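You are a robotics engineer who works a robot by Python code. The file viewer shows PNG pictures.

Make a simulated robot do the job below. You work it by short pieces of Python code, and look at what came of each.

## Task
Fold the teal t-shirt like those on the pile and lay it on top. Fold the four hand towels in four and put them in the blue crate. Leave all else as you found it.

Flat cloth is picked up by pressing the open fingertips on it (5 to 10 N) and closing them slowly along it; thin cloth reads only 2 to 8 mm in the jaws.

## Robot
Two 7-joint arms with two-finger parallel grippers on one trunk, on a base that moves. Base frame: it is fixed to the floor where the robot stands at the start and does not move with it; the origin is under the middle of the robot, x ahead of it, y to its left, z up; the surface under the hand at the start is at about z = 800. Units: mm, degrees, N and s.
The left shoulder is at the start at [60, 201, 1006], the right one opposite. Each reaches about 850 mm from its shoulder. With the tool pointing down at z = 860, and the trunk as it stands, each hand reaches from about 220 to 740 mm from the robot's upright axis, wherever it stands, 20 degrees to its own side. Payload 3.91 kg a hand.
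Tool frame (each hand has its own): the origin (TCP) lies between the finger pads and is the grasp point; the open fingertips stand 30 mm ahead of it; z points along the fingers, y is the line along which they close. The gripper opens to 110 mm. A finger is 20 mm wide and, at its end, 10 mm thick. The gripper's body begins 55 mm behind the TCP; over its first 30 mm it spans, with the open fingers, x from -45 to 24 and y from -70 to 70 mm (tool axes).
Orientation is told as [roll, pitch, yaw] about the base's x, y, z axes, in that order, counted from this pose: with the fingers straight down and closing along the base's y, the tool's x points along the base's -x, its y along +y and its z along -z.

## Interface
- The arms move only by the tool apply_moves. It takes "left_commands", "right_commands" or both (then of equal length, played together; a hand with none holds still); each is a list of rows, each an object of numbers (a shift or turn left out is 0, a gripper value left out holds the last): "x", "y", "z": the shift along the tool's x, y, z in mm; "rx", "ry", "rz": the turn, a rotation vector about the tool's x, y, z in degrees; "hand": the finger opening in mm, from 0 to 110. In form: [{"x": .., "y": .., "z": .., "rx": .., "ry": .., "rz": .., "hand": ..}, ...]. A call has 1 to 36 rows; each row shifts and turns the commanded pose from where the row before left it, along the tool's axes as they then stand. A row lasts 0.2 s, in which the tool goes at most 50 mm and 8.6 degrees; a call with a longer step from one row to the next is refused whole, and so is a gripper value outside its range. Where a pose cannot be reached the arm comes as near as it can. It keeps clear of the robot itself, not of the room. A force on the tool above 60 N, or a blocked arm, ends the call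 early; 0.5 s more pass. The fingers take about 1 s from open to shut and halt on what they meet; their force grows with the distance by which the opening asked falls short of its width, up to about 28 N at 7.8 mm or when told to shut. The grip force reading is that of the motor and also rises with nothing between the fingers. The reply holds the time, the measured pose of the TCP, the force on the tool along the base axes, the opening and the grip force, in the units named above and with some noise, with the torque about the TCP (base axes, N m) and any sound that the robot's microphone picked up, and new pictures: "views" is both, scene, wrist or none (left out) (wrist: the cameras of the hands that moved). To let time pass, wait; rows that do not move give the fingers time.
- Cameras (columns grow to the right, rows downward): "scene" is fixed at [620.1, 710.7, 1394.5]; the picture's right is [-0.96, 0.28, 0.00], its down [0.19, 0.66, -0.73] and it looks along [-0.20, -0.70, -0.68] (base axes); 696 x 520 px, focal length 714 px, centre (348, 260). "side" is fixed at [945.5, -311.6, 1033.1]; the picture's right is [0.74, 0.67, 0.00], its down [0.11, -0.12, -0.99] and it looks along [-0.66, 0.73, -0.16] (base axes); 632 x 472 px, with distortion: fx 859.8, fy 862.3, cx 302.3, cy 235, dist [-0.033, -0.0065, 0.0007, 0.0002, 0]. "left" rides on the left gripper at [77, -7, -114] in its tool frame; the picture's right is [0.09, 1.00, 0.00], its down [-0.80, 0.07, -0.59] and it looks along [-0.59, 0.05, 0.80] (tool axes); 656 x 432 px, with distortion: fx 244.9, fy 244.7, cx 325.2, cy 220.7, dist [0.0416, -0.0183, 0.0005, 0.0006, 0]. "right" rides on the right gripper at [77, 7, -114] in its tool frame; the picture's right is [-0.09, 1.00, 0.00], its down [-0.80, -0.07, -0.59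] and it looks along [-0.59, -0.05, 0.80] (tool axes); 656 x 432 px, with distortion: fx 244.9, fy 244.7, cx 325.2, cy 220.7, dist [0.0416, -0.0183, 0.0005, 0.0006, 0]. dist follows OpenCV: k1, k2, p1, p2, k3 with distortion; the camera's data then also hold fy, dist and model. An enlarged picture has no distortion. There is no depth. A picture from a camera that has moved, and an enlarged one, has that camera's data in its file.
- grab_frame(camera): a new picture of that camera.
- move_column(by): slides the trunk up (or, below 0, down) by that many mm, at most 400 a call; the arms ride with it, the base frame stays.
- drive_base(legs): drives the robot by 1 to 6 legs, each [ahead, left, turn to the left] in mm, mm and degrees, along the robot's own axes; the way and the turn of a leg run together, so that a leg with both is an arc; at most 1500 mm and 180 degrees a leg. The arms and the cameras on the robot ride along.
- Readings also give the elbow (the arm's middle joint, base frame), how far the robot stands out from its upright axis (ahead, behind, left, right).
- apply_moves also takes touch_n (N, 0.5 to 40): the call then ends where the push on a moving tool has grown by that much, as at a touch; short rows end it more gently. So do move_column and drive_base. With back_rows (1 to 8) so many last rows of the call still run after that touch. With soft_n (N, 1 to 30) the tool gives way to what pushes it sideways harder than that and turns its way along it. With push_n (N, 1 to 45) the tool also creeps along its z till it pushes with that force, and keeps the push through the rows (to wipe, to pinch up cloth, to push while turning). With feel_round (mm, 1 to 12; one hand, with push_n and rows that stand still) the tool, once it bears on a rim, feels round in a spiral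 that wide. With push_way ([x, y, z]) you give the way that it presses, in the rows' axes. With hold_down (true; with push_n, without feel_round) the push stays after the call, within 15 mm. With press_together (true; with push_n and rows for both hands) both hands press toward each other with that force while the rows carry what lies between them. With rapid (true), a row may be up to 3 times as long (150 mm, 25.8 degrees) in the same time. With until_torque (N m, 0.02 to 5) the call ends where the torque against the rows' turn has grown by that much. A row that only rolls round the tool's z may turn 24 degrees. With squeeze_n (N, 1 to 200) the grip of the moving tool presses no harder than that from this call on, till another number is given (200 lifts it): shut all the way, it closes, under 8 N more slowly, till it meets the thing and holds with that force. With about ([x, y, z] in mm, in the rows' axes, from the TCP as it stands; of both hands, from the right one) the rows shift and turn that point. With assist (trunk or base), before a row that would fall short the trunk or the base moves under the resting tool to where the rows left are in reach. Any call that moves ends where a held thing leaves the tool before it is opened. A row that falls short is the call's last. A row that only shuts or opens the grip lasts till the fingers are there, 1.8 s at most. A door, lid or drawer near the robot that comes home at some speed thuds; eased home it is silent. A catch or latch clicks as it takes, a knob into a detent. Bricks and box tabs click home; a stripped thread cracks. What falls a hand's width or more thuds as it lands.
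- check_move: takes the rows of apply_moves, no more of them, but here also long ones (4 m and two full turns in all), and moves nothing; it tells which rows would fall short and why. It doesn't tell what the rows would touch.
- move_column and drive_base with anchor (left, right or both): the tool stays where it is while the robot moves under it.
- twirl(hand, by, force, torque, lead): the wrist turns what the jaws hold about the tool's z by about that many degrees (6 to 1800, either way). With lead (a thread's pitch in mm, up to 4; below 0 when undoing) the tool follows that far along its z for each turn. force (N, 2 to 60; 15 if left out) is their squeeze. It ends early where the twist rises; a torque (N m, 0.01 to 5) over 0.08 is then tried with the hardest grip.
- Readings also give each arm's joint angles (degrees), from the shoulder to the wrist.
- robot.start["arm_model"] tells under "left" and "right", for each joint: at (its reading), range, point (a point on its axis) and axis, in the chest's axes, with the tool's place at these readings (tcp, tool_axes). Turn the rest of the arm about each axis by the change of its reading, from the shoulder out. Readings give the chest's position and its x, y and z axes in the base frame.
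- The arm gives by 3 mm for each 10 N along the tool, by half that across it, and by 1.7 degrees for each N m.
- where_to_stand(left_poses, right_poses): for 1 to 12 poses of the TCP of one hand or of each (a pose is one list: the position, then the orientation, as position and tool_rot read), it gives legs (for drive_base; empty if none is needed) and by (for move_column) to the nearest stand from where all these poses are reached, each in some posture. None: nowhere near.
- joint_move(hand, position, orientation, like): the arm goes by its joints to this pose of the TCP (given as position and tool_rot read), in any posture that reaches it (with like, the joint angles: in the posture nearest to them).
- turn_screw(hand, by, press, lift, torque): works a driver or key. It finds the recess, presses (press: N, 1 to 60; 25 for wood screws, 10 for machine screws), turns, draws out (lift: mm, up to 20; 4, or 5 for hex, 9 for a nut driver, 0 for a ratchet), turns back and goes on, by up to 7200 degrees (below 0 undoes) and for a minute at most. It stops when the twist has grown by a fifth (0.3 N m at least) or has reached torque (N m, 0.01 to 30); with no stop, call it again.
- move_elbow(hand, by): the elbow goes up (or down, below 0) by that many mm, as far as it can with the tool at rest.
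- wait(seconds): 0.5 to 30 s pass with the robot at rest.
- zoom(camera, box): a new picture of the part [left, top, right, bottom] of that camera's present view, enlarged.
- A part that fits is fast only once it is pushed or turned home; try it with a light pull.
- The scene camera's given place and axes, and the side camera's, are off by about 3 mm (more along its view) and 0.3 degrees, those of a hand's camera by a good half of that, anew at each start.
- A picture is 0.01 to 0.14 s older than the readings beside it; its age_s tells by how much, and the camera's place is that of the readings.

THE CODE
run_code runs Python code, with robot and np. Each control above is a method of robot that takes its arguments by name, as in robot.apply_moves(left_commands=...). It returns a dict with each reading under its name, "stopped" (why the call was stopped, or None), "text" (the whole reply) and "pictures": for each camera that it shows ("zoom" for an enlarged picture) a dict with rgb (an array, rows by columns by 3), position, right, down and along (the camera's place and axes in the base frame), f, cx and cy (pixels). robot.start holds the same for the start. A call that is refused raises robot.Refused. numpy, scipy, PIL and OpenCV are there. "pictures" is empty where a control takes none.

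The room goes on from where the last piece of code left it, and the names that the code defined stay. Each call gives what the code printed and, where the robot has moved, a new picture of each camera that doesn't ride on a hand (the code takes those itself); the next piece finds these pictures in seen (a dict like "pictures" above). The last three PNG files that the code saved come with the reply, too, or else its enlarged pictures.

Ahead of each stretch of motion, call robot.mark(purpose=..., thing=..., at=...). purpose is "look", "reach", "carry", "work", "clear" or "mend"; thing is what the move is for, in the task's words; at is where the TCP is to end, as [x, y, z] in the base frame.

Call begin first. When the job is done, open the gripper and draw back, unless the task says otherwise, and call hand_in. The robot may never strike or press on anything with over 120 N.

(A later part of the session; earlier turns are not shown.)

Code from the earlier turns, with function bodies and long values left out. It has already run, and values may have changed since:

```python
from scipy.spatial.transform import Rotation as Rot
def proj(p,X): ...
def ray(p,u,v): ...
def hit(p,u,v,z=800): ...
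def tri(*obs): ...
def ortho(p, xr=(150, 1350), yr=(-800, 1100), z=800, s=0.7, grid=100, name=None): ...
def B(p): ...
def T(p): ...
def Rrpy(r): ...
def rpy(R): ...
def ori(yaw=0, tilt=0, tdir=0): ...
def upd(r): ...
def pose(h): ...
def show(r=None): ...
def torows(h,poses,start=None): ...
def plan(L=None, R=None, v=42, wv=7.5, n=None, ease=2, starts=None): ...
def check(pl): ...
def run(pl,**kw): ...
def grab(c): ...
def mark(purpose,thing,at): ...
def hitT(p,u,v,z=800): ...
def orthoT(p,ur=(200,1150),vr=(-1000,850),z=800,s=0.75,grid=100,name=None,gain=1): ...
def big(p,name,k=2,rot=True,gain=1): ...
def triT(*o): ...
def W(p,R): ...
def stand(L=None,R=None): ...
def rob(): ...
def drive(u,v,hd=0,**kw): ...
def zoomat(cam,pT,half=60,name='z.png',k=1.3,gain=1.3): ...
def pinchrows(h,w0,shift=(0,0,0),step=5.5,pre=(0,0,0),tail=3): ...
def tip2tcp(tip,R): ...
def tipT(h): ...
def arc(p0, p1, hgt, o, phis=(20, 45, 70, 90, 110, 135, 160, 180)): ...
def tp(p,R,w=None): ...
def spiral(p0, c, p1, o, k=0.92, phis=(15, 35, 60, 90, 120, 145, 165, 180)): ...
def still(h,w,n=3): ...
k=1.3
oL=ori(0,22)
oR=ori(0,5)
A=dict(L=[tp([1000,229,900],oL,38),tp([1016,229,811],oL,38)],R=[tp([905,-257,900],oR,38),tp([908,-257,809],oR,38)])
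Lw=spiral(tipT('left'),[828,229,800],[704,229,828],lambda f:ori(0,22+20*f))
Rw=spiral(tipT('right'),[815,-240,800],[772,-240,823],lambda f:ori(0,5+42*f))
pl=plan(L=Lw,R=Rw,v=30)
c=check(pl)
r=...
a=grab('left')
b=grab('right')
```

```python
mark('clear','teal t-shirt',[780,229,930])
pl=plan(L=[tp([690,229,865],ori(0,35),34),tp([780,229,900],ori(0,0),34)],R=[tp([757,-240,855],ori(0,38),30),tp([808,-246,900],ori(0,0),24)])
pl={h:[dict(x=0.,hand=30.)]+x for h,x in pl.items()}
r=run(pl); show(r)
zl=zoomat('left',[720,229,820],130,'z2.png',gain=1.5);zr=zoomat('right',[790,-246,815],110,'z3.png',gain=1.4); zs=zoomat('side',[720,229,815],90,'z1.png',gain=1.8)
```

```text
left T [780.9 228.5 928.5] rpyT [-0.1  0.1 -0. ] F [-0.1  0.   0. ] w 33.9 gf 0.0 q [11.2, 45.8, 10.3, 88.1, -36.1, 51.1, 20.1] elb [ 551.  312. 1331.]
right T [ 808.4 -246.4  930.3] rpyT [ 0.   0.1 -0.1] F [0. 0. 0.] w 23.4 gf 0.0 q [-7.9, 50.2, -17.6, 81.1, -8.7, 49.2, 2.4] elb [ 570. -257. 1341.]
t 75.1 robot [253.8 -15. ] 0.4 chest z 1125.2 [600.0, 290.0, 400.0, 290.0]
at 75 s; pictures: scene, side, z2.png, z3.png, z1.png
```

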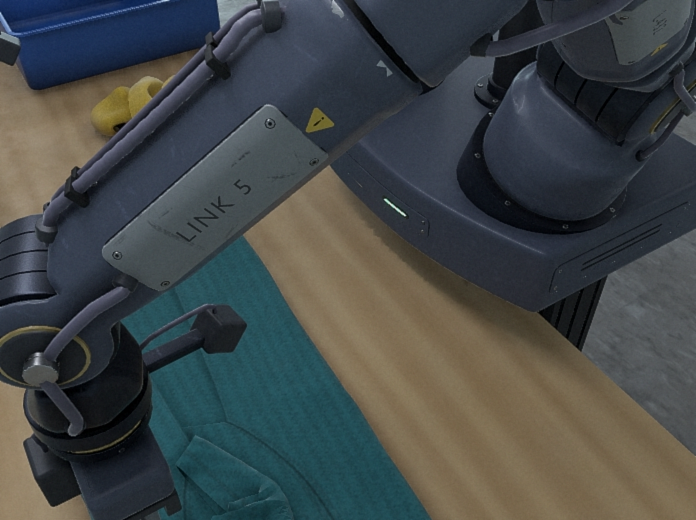

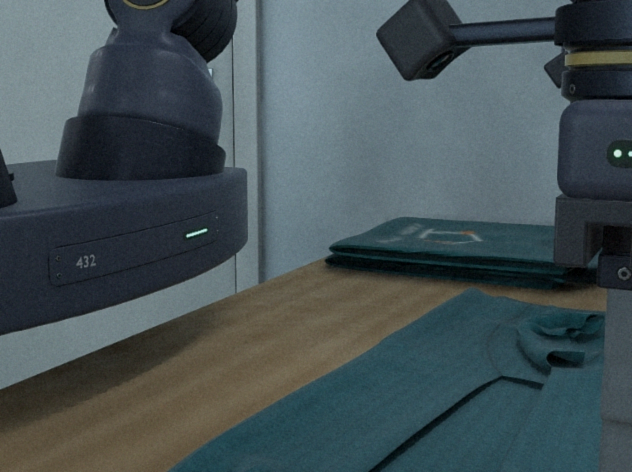

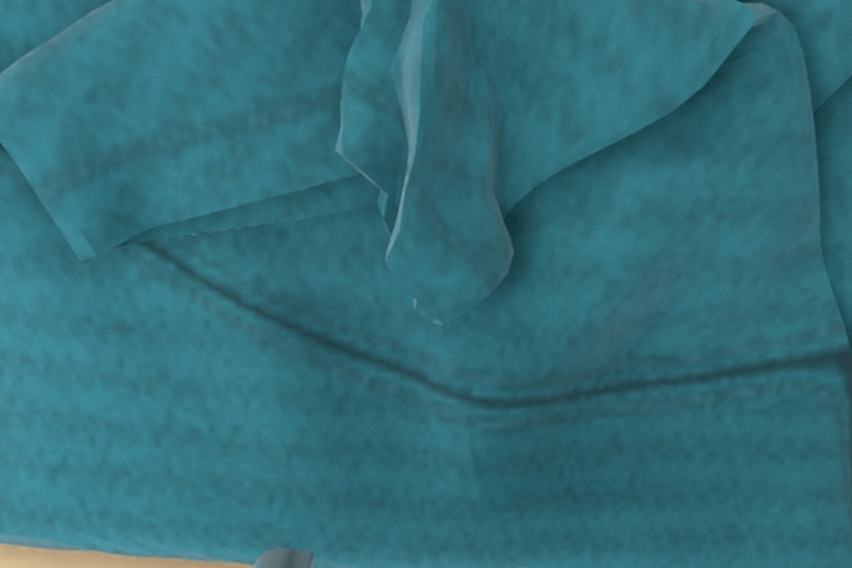

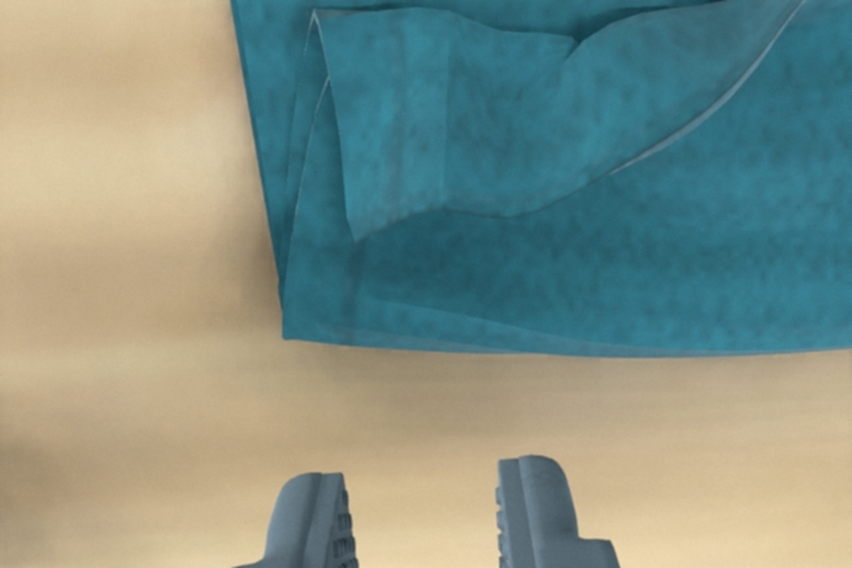

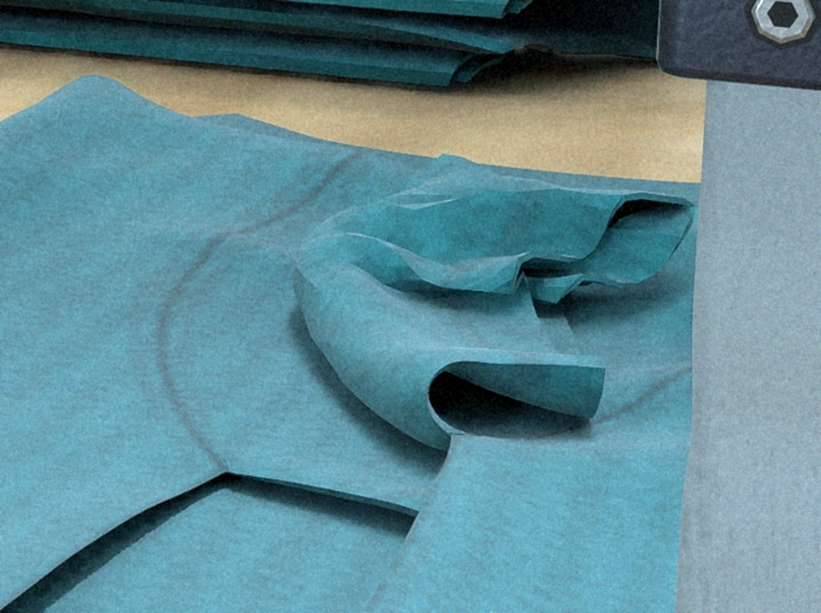

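```python
print('tip',triT((zs,690/k,205/k),(zl,437/k,322/k)),'roll',triT((zs,603/k,368/k),(zl,90/k,258/k)),'armpit',triT((zs,452/k,435/k),(zl,0,140/k)))
for uv in[(315,10),(355,240),(283,338),(620,170),(850,348)]: print(hitT(zr,uv[0]/k,uv[1]/k,818).round())
oL=ori(0,-8);oR=ori(0,-10)
pl=plan(L=[tp([778,216,850],oL,34),tp([770,216,824],oL,34)],R=[tp([806,-243,850],oR,24),tp([800,-243,819],oR,24)],v=30)
mark('reach','teal t-shirt',tp([770,216,824],oL)[0]); r=run(pl)
pl=plan(L=[tp([690,216,823],oL),tp([595,222,823],oL),tp([582,222,855],oL),tp([600,150,1020],ori(0,5))],R=[tp([755,-243,818],oR),tp([700,-248,817],oR),tp([685,-248,850],oR),tp([620,-230,1020],ori(0,5))],v=24)
c=check(pl)
if 'every row' in c['text']:
    mark('work','teal t-shirt',tp([600,150,1020],ori(0,5))[0]); r=run(pl); show(r)
a=grab('left');b=grab('right');big(a,'left.png',1.5);big(b,'right.png',1.5); orthoT(a,ur=(450,950),vr=(-400,500),s=1.4,grid=50,name='oL.png',z=808,gain=1.3);
```

```text
tip (array([738.7, 232.3, 837.8]), array([0.6, 0.6])) roll (array([734.7, 150.6, 826.5]), array([0.3, 0.3])) armpit (array([713.4, 130.2, 816.8]), array([1.1, 1.1]))
[ 737. -264.  818.]
[ 779. -262.  818.]
[ 799. -281.  818.]
[ 770. -204.  818.]
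[ 813. -149.  818.]
19 rows: every row is in reach
left T [ 597.7  150.1 1050.1] rpyT [-0.1 -4.6 -0. ] F [0.1 0.1 0.1] w 33.9 gf 0.0 q [-4.2, 10.6, 13.3, 125.4, -30.4, 50.0, 37.5] elb [ 374.  296. 1439.]
right T [ 617.9 -230.1 1050.2] rpyT [ 0.  -4.9  0.2] F [-0.1 -0.3  0.1] w 23.4 gf 0.0 q [-29.2, 10.1, -25.3, 122.3, -22.1, 47.1, 18.2] elb [ 365. -303. 1448.]
t 80.9 robot [253.8 -15. ] 0.4 chest z 1125.3 [400.0, 290.0, 380.0, 350.0]
at 81 s; pictures: scene, side, left.png, right.png, oL.png
```

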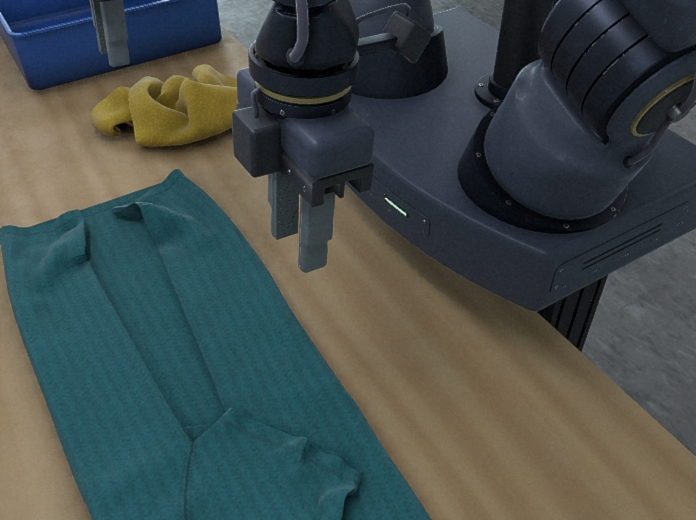

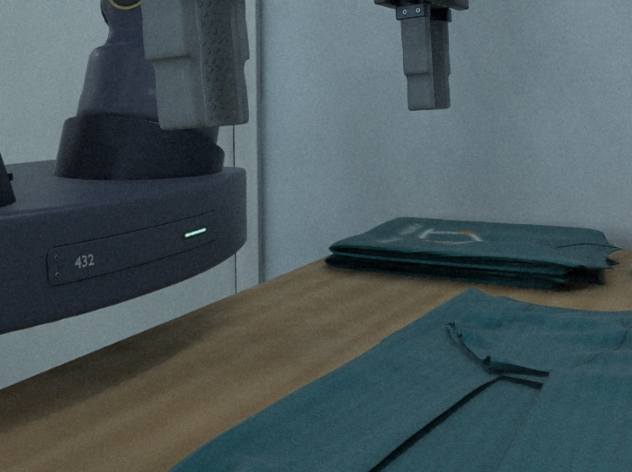

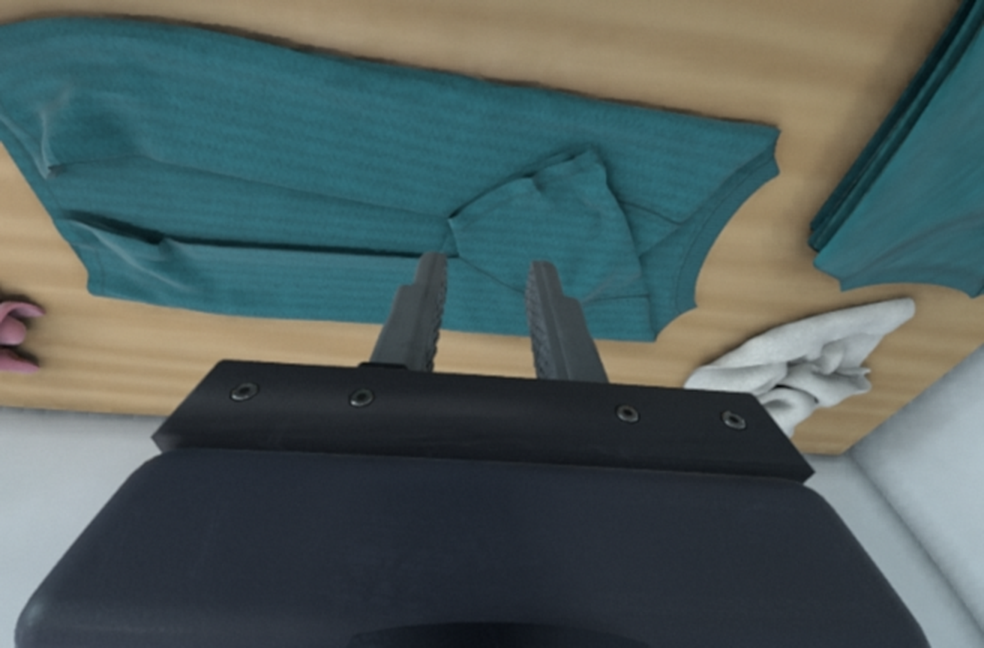

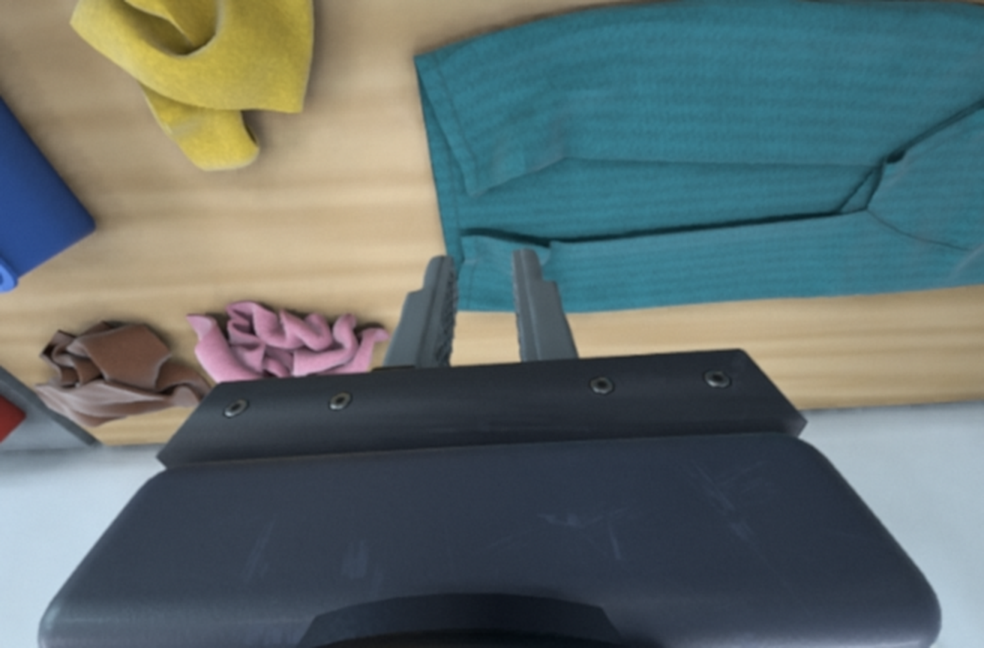

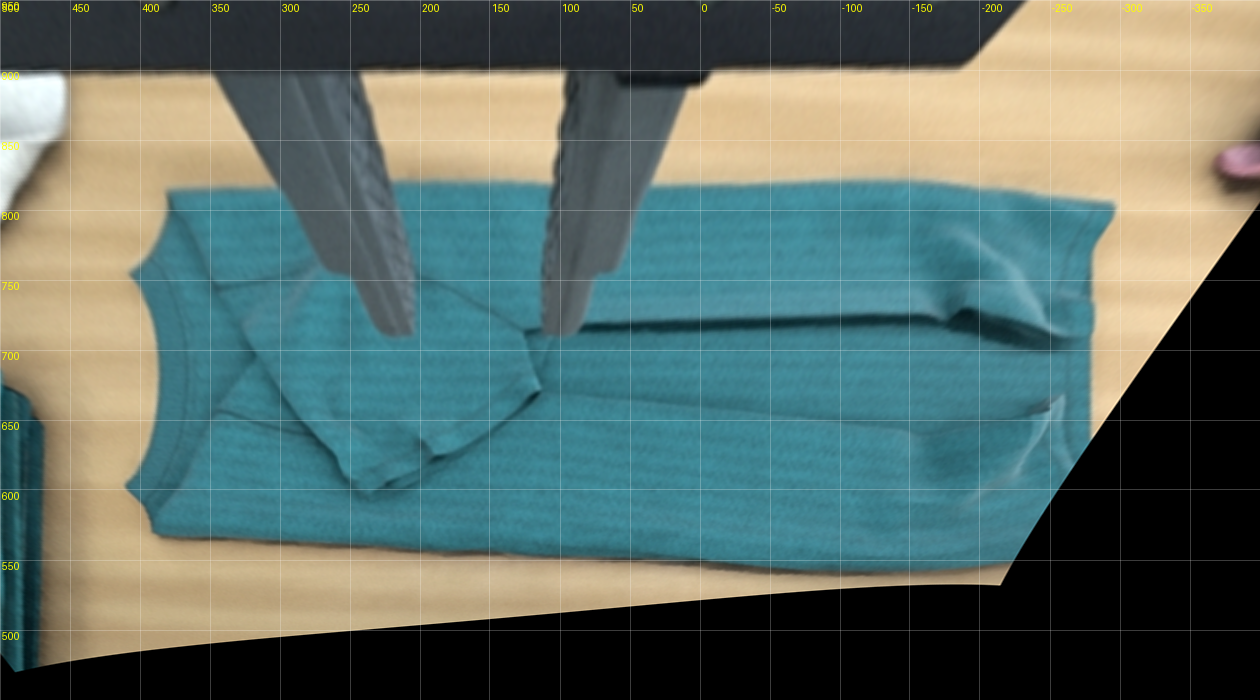

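```python
orthoT(b,ur=(500,880),vr=(-400,0),s=2.5,grid=20,name='oR.png',z=808,gain=1.3)
def sim(rb,L=None,R=None,dz=0):
    # check poses as if the robot stood at rb=(u,v,heading), trunk dz higher
    u0,v0,h0=rob(); Rz=Rot.from_euler('z',h0-rb[2],degrees=True).as_matrix()
    def cv(w): return [(Rz@(np.array(a[0],float)-[rb[0],rb[1],0])+[u0,v0,-dz],Rz@a[1]) for a in w] if w else None
    return check(plan(L=cv(L),R=cv(R)))
o0=ori(0,6,90); o1=ori(0,40,-90)
sim((220,-200,0),dz=20,L=[tp([785,-100,1000],o0),tp([785,-270,880],o0),tp([785,-270,805],o0),tp([785,-215,960],ori(0)),tp([785,-130,1020],ori(0))],R=[tp([575,-300,1000],o0),tp([575,-270,880],o0),tp([575,-270,805],o0),tp([575,-215,960],ori(0)),tp([575,-130,1020],ori(0))]);
sim((220,190,0),dz=20,L=[tp([785,300,1020],ori(0)),tp([785,260,1020],ori(0)),tp([785,320,930],ori(0,20,-90)),tp([785,348,830],o1)],R=[tp([575,100,1020],ori(0)),tp([575,260,1020],ori(0)),tp([575,320,930],ori(0,20,-90)),tp([575,348,830],o1)]);
```

```text
22 rows: every row is in reach
18 rows: every row is in reach
at 81 s; pictures: scene, side, oR.png
```

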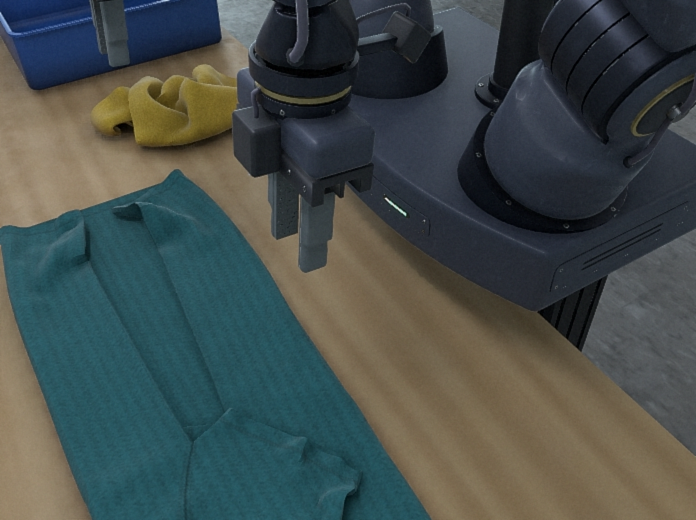

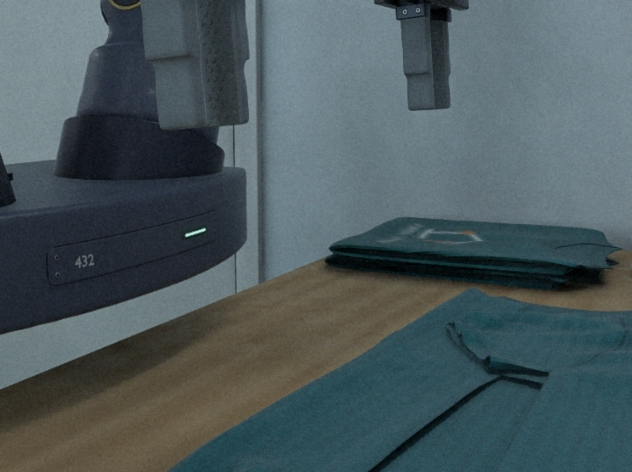

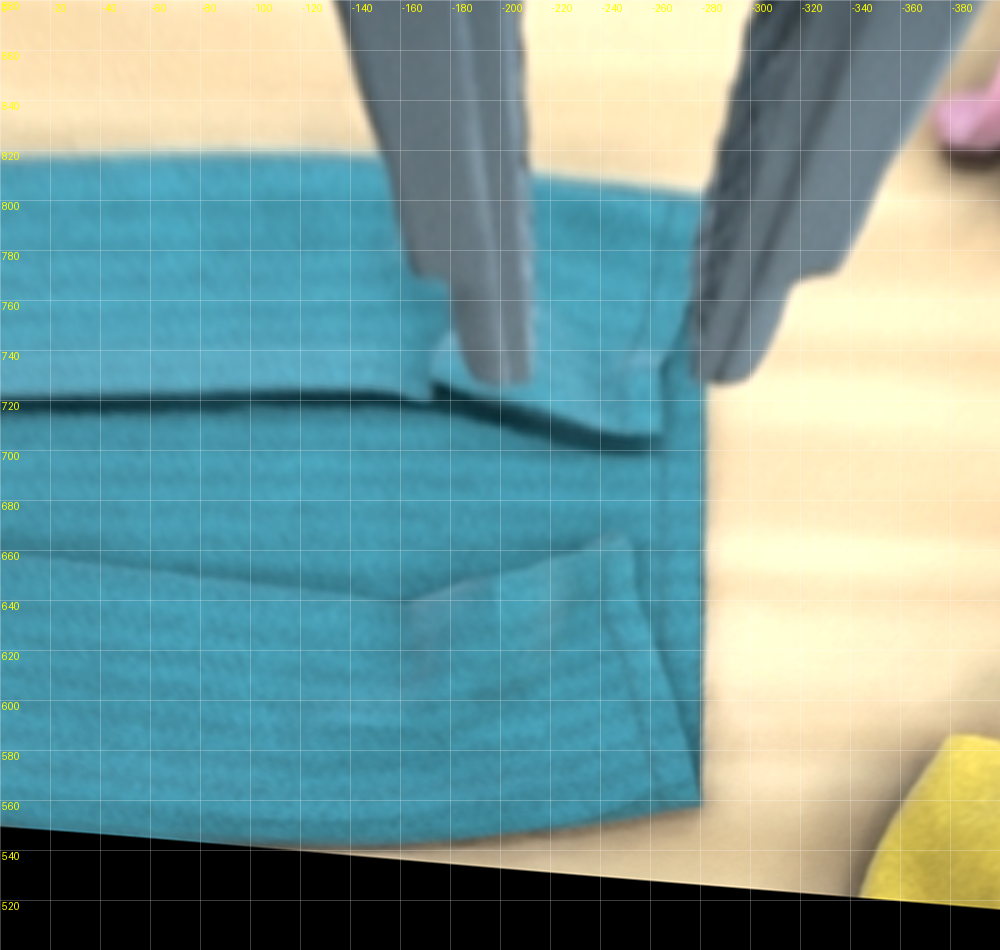

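```python
mark('reach','teal t-shirt',[778,-255,845])
r=upd(robot.move_column(by=15))
r=drive(220,-190,0); show(r)
o0=ori(0)
pl=plan(L=[tp([740,-130,1000],o0,44),tp([778,-255,900],o0,44),tp([778,-255,822],o0,44)],R=[tp([585,-350,1000],o0,44),tp([585,-255,900],o0,44),tp([585,-255,822],o0,44)])
c=check(pl)
if 'every row' in c['text']: r=run(pl); show(r)
a=grab('left');b=grab('right');big(a,'left.png',1.5);big(b,'right.png',1.5)
```

```text
left T [ 563.5  -29.4 1064.9] rpyT [ 0.  -4.8 -0.5] F [-0.1  0.1  0.3] w 33.9 gf 0.1 q [-2.9, 10.5, 15.0, 125.6, -31.0, 50.1, 38.2] elb [ 343.  121. 1453.]
right T [ 580.8 -409.6 1065.6] rpyT [ 0.  -4.9 -0.3] F [-0.1 -0.2 -0.1] w 23.4 gf 0.2 q [-29.2, 10.0, -25.2, 122.2, -22.1, 47.3, 18.3] elb [ 326. -480. 1463.]
t 83.7 robot [ 217.9 -190.2] -0.4 chest z 1139.9 [400.0, 290.0, 380.0, 350.0]
13 rows: every row is in reach
left T [ 778.3 -254.3  851.8] rpyT [ 0.1  0.  -0.2] F [0.1 0.2 0.1] w 43.8 gf 0.2 q [-18.8, 79.7, 9.7, 58.0, -35.0, 55.7, 45.0] elb [ 593.  -72. 1234.]
right T [ 584.8 -254.   851.9] rpyT [ 0.  -0.2 -0. ] F [-0.2  0.1  0.1] w 43.8 gf 0.0 q [-34.1, 59.0, -17.5, 115.9, -13.9, 14.7, 36.9] elb [ 517. -301. 1359.]
t 86.8 robot [ 217.9 -190.1] -0.4 chest z 1140.2 [620.0, 290.0, 290.0, 300.0]
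at 87 s; pictures: scene, side, left.png, right.png
```

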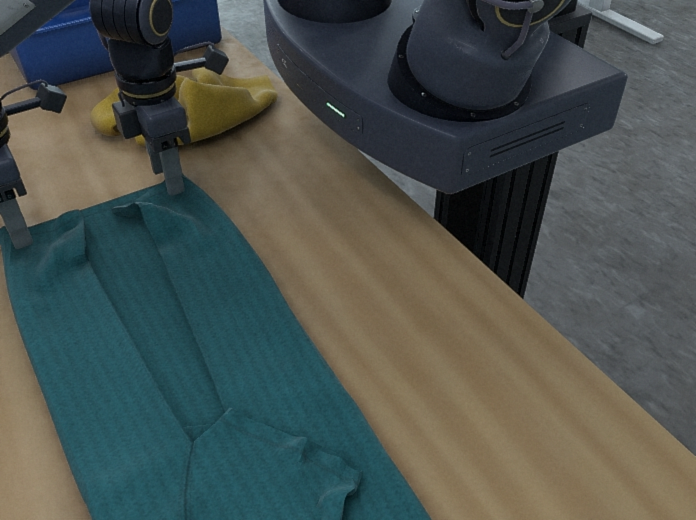

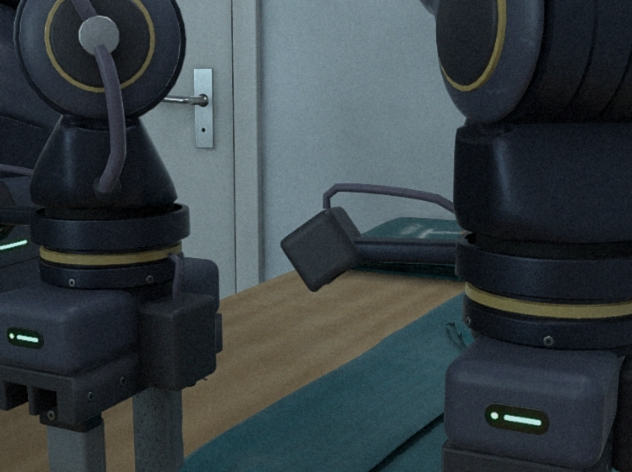

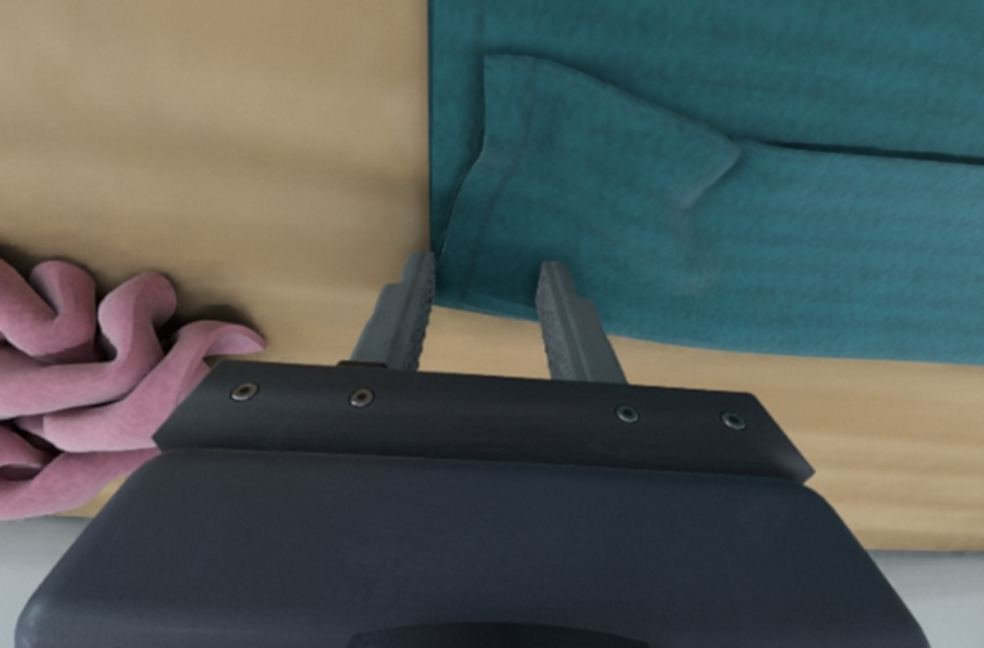

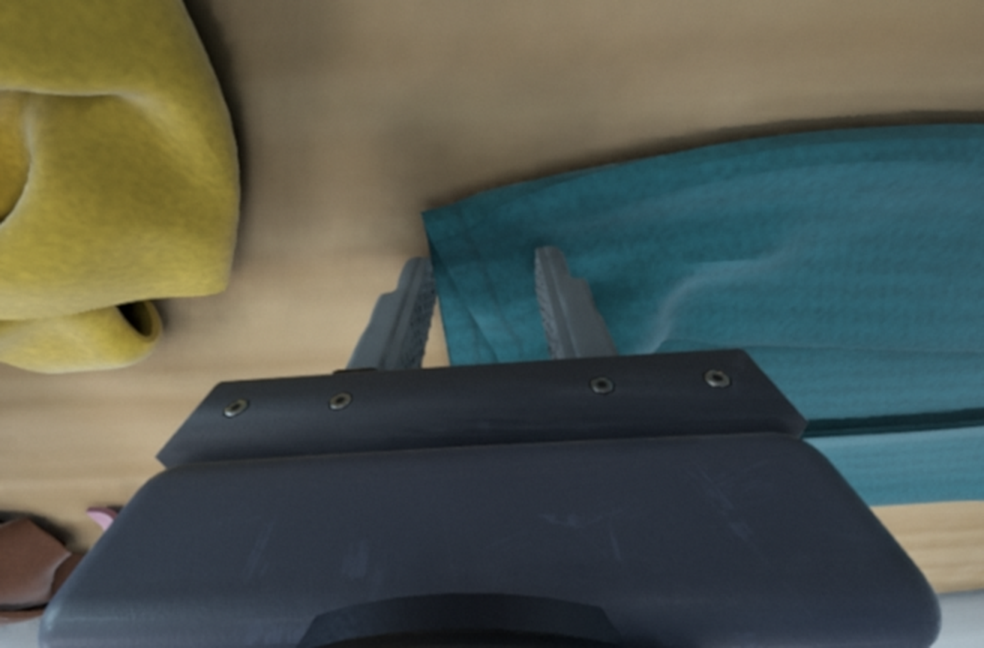

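```python
print(hitT(a,431/1.5,200/1.5,802),hitT(b,434/1.5,270/1.5,802))
mark('reach','teal t-shirt',[778,-229,834])
r=run({'left':pinchrows('left',44,(0,20,0),pre=(0,6,-13)),'right':pinchrows('right',44,(0,20,0),pre=(0,7,-13))},push_n=7); show(r); print(tipT('left'),tipT('right'))
a=grab('left');b=grab('right');zoomat('left',tipT('left'),110,'z1.png');zoomat('right',tipT('right'),110,'z2.png');zoomat('scene',[680,-240,810],130,'z3.png');
```

```text
[ 752.97760944 -281.53977117  802.        ] [ 589.43646329 -281.1857706   802.        ]
left T [ 778.3 -229.9  834.5] rpyT [-0.5 -0.1 -0.2] F [-0.5 -2.1  6.8] w 7.7 gf 5.7 q [-15.9, 79.2, 8.8, 61.1, -35.6, 51.9, 43.7] elb [ 599.  -56. 1231.]
right T [ 585.4 -227.6  834.3] rpyT [-0.1  0.2  0.2] F [ 0.2 -2.1  7.4] w 3.1 gf 28.1 q [-36.0, 63.8, -16.3, 112.0, -12.2, 15.1, 38.9] elb [ 522. -278. 1342.]
t 89.5 robot [ 217.9 -190.1] -0.4 chest z 1140.2 [620.0, 290.0, 290.0, 300.0]
[ 778.33511293 -230.19564203  804.501188  ] [ 585.26668107 -227.67429315  804.30022846]
at 90 s; pictures: scene, side, z1.png, z2.png, z3.png
```

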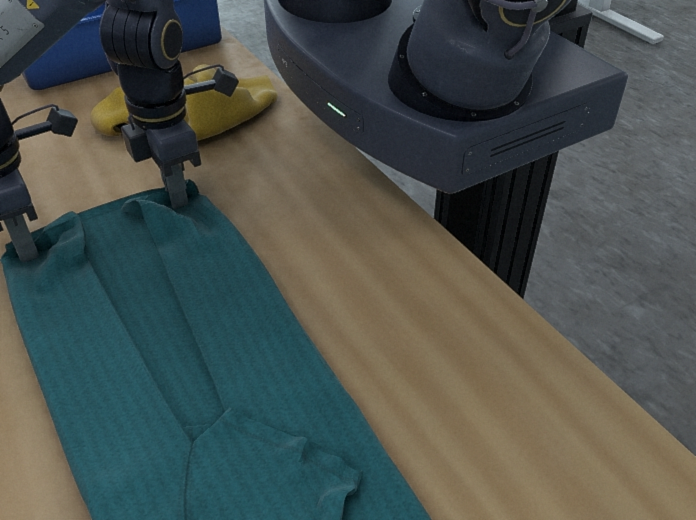

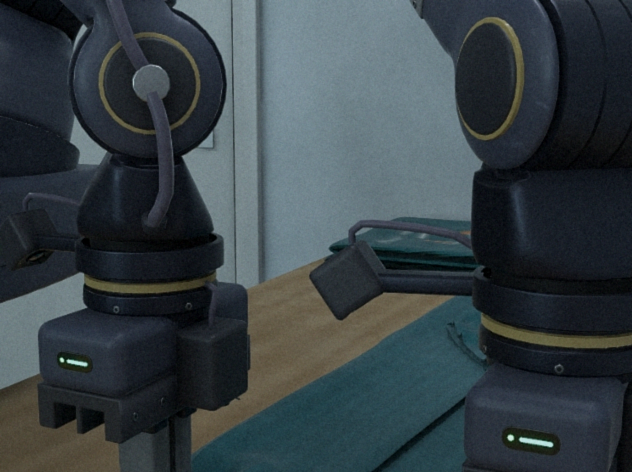

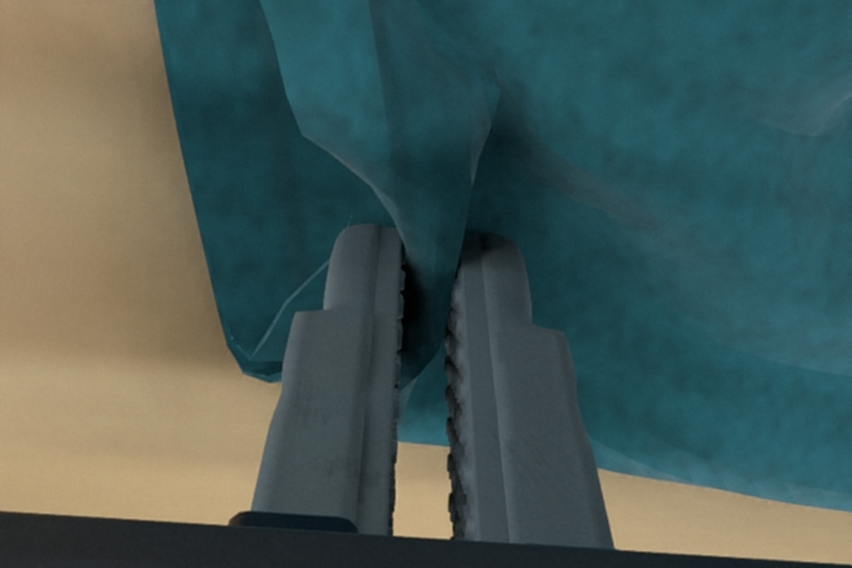

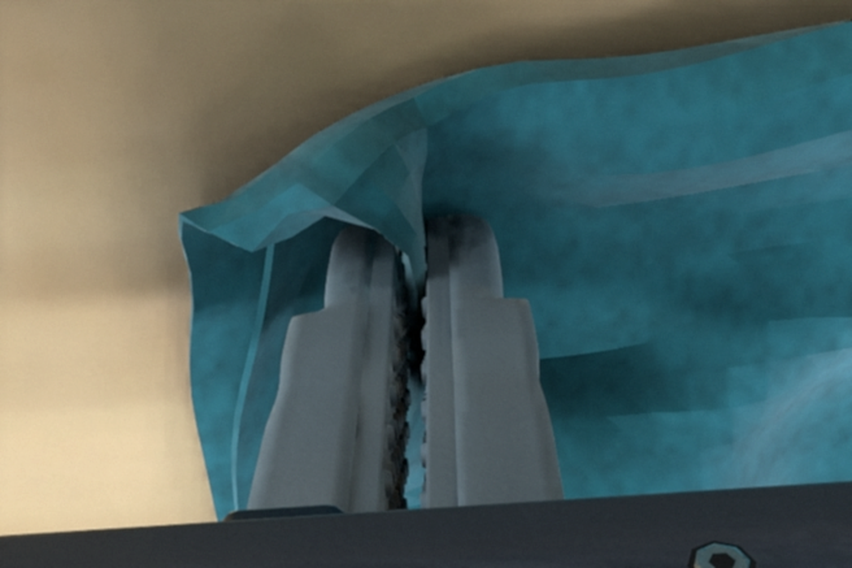

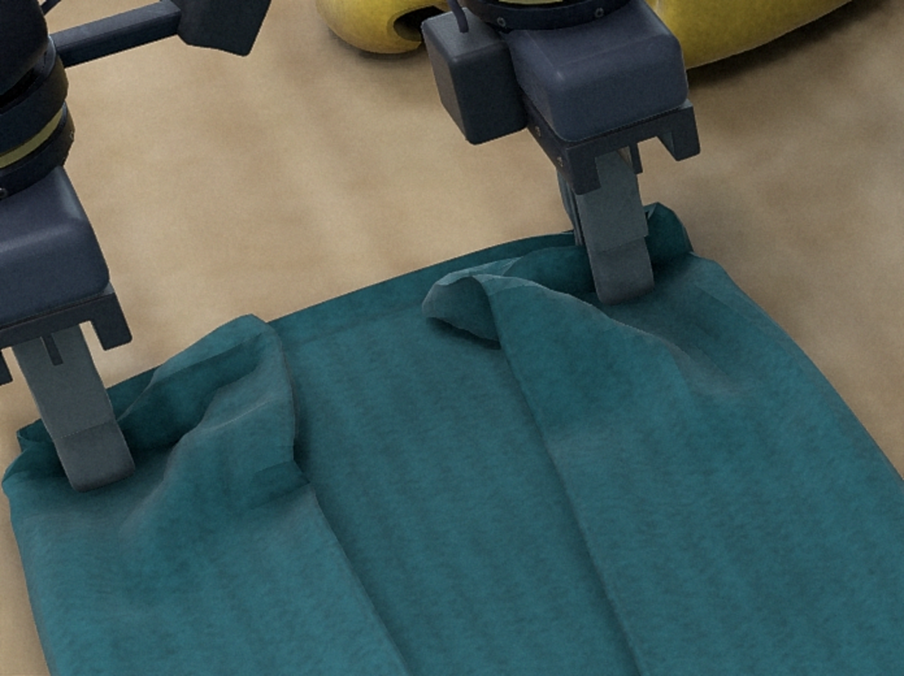

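```python
mark('work','teal t-shirt',[783,-215,900])
r=run(plan(L=[tp([784,-218,870],ori(0))],R=[tp([579,-216,870],ori(0))],v=25,ease=1)); show(r)
zoomat('left',tipT('left'),200,'z1.png');zoomat('right',tipT('right'),200,'z2.png');zoomat('scene',[680,-200,840],150,'z3.png');
```

```text
left T [ 783.8 -216.7  897.7] rpyT [0.4 0.2 0.3] F [-0.1 -0.2 -0.1] w 3.5 gf 28.1 q [-16.7, 71.6, 9.3, 63.4, -33.6, 57.7, 42.5] elb [ 586.  -42. 1272.]
right T [ 578.  -215.4  897.9] rpyT [ 0.2 -0.3 -0.2] F [-0.1 -0.1 -0.2] w 3.1 gf 28.0 q [-41.5, 53.4, -16.5, 115.4, -10.9, 22.5, 40.4] elb [ 480. -294. 1391.]
t 90.9 robot [ 217.9 -190.1] -0.4 chest z 1140.2 [620.0, 290.0, 290.0, 300.0]
at 91 s; pictures: scene, side, z1.png, z2.png, z3.png
```

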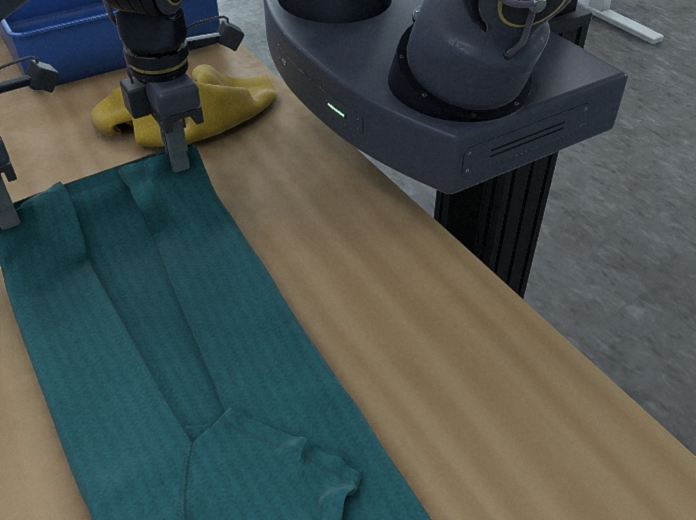

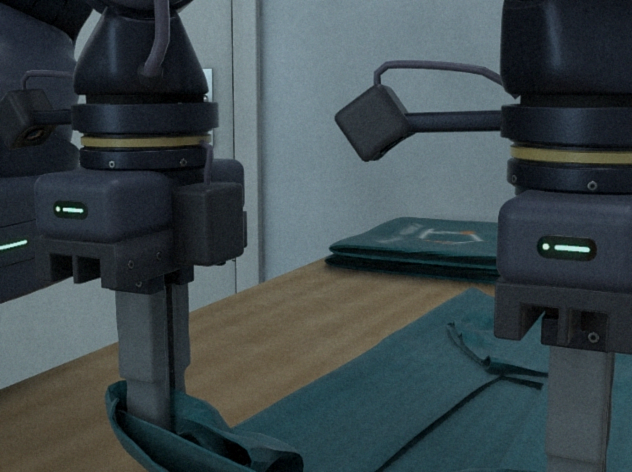

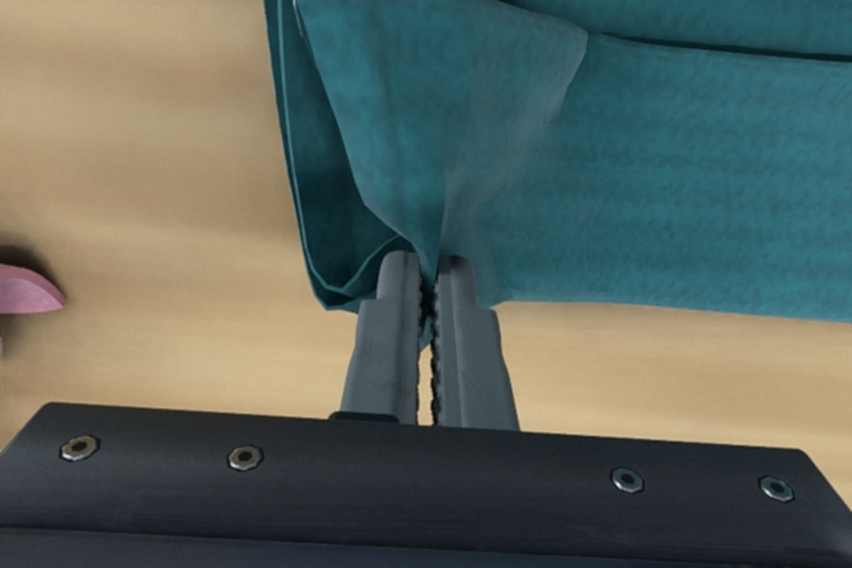

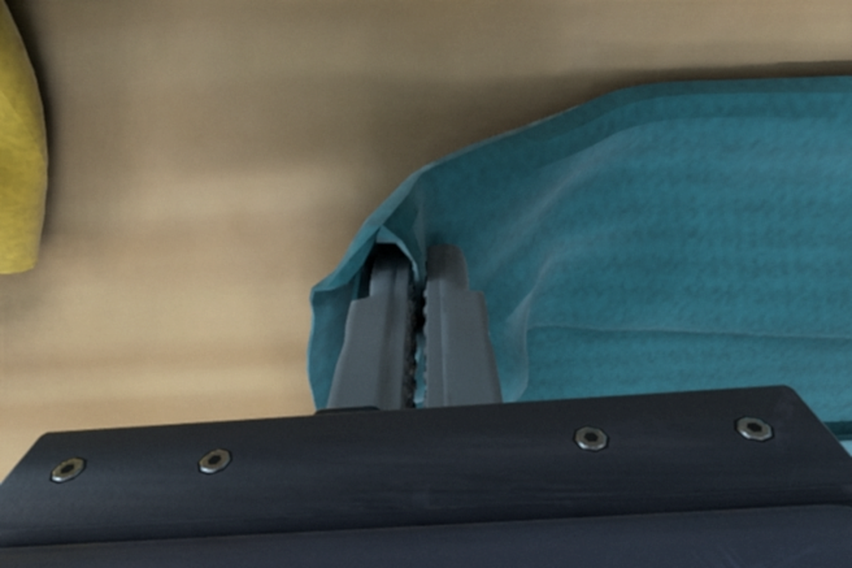

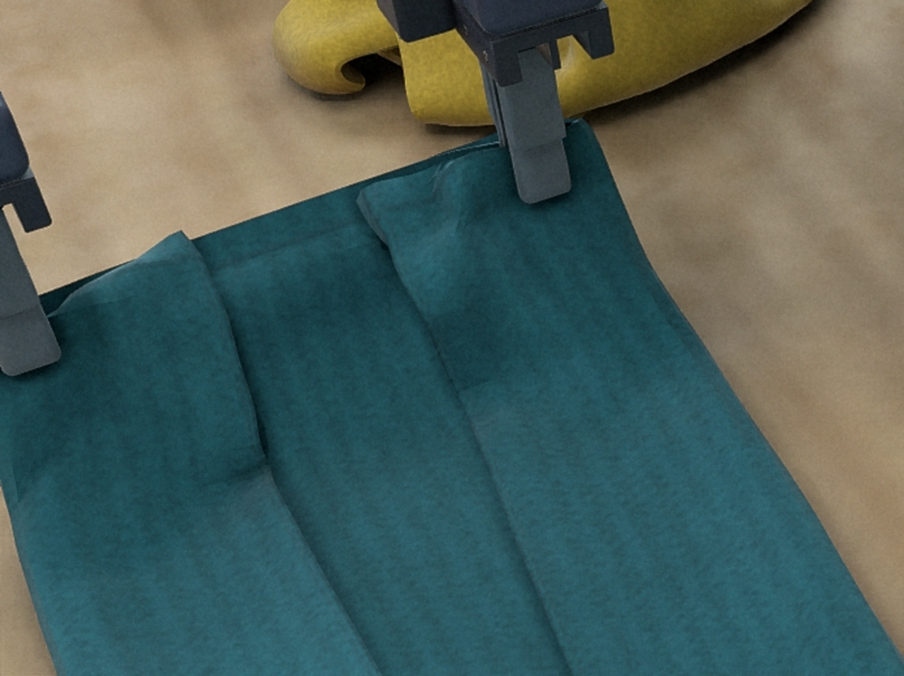

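```python
pl=plan(L=[tp([788,-185,940],ori(0,5,-90)),tp([790,-130,988],ori(0,10,-90))],R=[tp([575,-185,940],ori(0,5,-90)),tp([573,-130,988],ori(0,10,-90))],v=32)
c=check(pl)
if 'every row' in c['text']:
    mark('work','teal t-shirt',[790,240,1018]); r=run(pl); show(r); s1=grab('scene'); big(s1,'s1.png',1,gain=1.3)
    u0,v0,h0=rob(); r=drive(u0+3,v0+362,h0); show(r)
a=grab('left');b=grab('right');big(a,'left.png',1.5);big(b,'right.png',1.5)
```

```text
7 rows: every row is in reach
left T [ 790.2 -125.4 1017.1] rpyT [-10.1  -0.1  -0.1] F [-0.1 -0.2 -0.3] w 3.5 gf 28.0 q [-3.0, 52.0, 17.9, 72.6, -27.1, 62.0, 28.9] elb [ 546.   66. 1341.]
right T [ 573.6 -124.3 1017.1] rpyT [-9.9  0.  -0.1] F [ 0.4 -0.   0.1] w 3.1 gf 27.7 q [-59.5, 49.3, -17.4, 97.3, -9.1, 56.8, 51.4] elb [ 407. -262. 1423.]
t 93.8 robot [ 217.9 -190.1] -0.4 chest z 1140.0 [620.0, 290.0, 340.0, 300.0]
left T [ 795.   240.4 1017.1] rpyT [-10.1  -0.1  -0.1] F [-0.1 -0.2 -0.4] w 3.5 gf 28.4 q [-3.0, 52.0, 17.9, 72.5, -27.1, 62.0, 28.9] elb [ 551.  432. 1340.]
right T [ 578.1  241.8 1017.5] rpyT [-10.1   0.3  -0. ] F [0.3 0.3 0.1] w 3.1 gf 28.0 q [-59.3, 49.4, -17.3, 97.0, -9.0, 57.3, 51.3] elb [ 412.  104. 1422.]
t 96.8 robot [222.7 173.8] -0.2 chest z 1140.0 [620.0, 290.0, 340.0, 300.0]
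at 97 s; pictures: scene, side, s1.png, left.png, right.png
```

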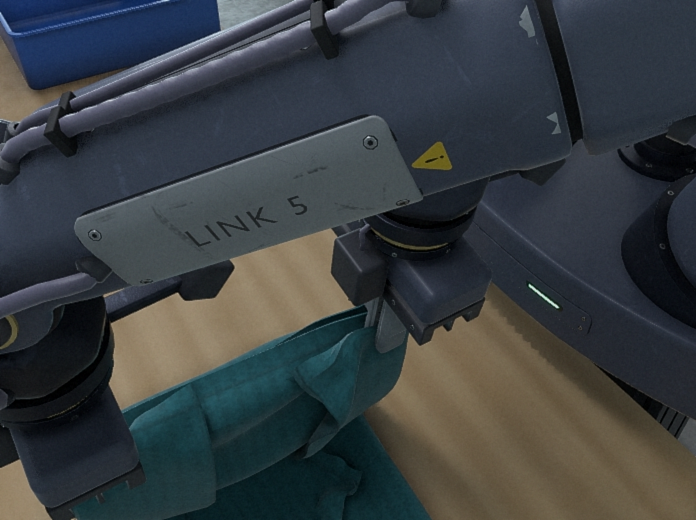

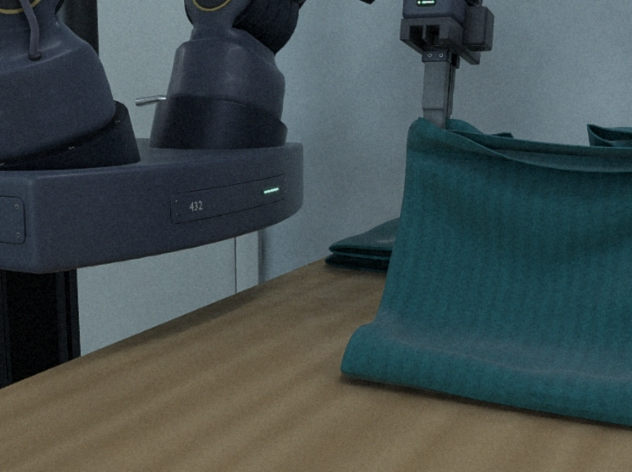

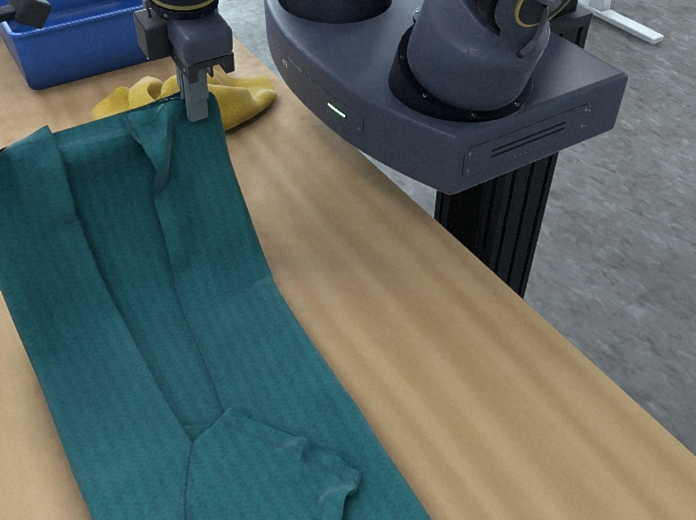

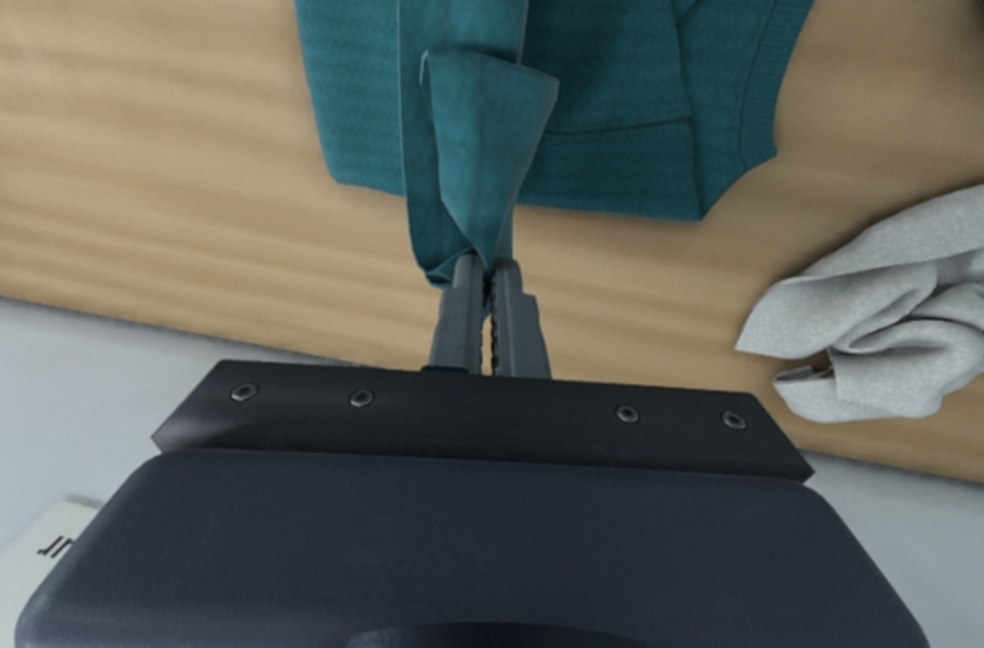

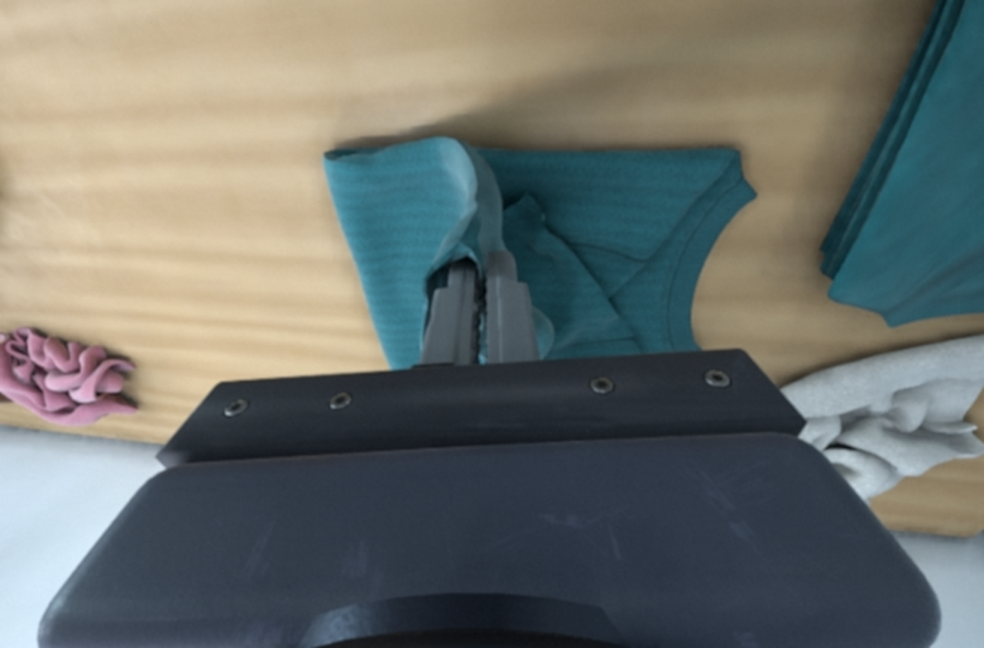

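```python
print('fold near',hitT(b,325/1.5,155/1.5,812),'fold far',hitT(a,333/1.5,180/1.5,812))
print('shoulder near',hitT(b,740/1.5,150/1.5,808),'far',hitT(a,702/1.5,221/1.5,808),'collar',hitT(b,757/1.5,197/1.5,803),hitT(a,777/1.5,154/1.5,803))
print(tipT('left'),tipT('right'))
```

```text
fold near [556.56607131  63.27505921 812.        ] fold far [818.98038458  63.85127486 812.        ]
shoulder near [571.77575968 389.43954801 808.        ] far [810.45672582 381.33389619 808.        ] collar [607.4793297  412.95119847 803.        ] [758.1123666  412.49976807 803.        ]
[795.03060164 235.15704265 987.56494959] [577.90479416 236.51255996 987.96530946]
at 97 s; pictures: none, as the robot has not moved
```

```python
Lw=[tp([797,285,945],ori(0,20,-90)),tp([798,322,885],ori(0,30,-90)),tp([798,338,832],ori(0,38,-90))];Rw=[tp([578,287,945],ori(0,20,-90)),tp([579,325,885],ori(0,30,-90)),tp([580,341,832],ori(0,38,-90))]
pl=plan(L=Lw,R=Rw,v=25);c=check(pl)
if 'every row' in c['text']:
    mark('work','teal t-shirt',Lw[-1][0]); r=run(pl); show(r)
a=grab('left');b=grab('right');big(a,'left.png',1.5);big(b,'right.png',1.5);zoomat('side',[660,250,820],170,'z1.png',gain=1.8);
```

```text
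11 rows: every row is in reach
left T [798.4 356.3 855.7] rpyT [-38.2  -0.1  -0. ] F [-0.  -0.9  0.3] w 3.5 gf 28.1 q [32.0, 69.4, 30.5, 68.8, -14.3, 51.4, -8.9] elb [ 555.  572. 1194.]
right T [580.5 359.4 855.8] rpyT [-37.9   0.2  -0.1] F [0.8 0.7 0.8] w 3.1 gf 27.5 q [-63.3, 98.8, -17.4, 43.7, -10.1, 88.7, 62.1] elb [ 433.  270. 1194.]
t 99.7 robot [222.6 173.7] -0.2 chest z 1140.0 [620.0, 290.0, 480.0, 290.0]
at 100 s; pictures: scene, side, left.png, right.png, z1.png
```

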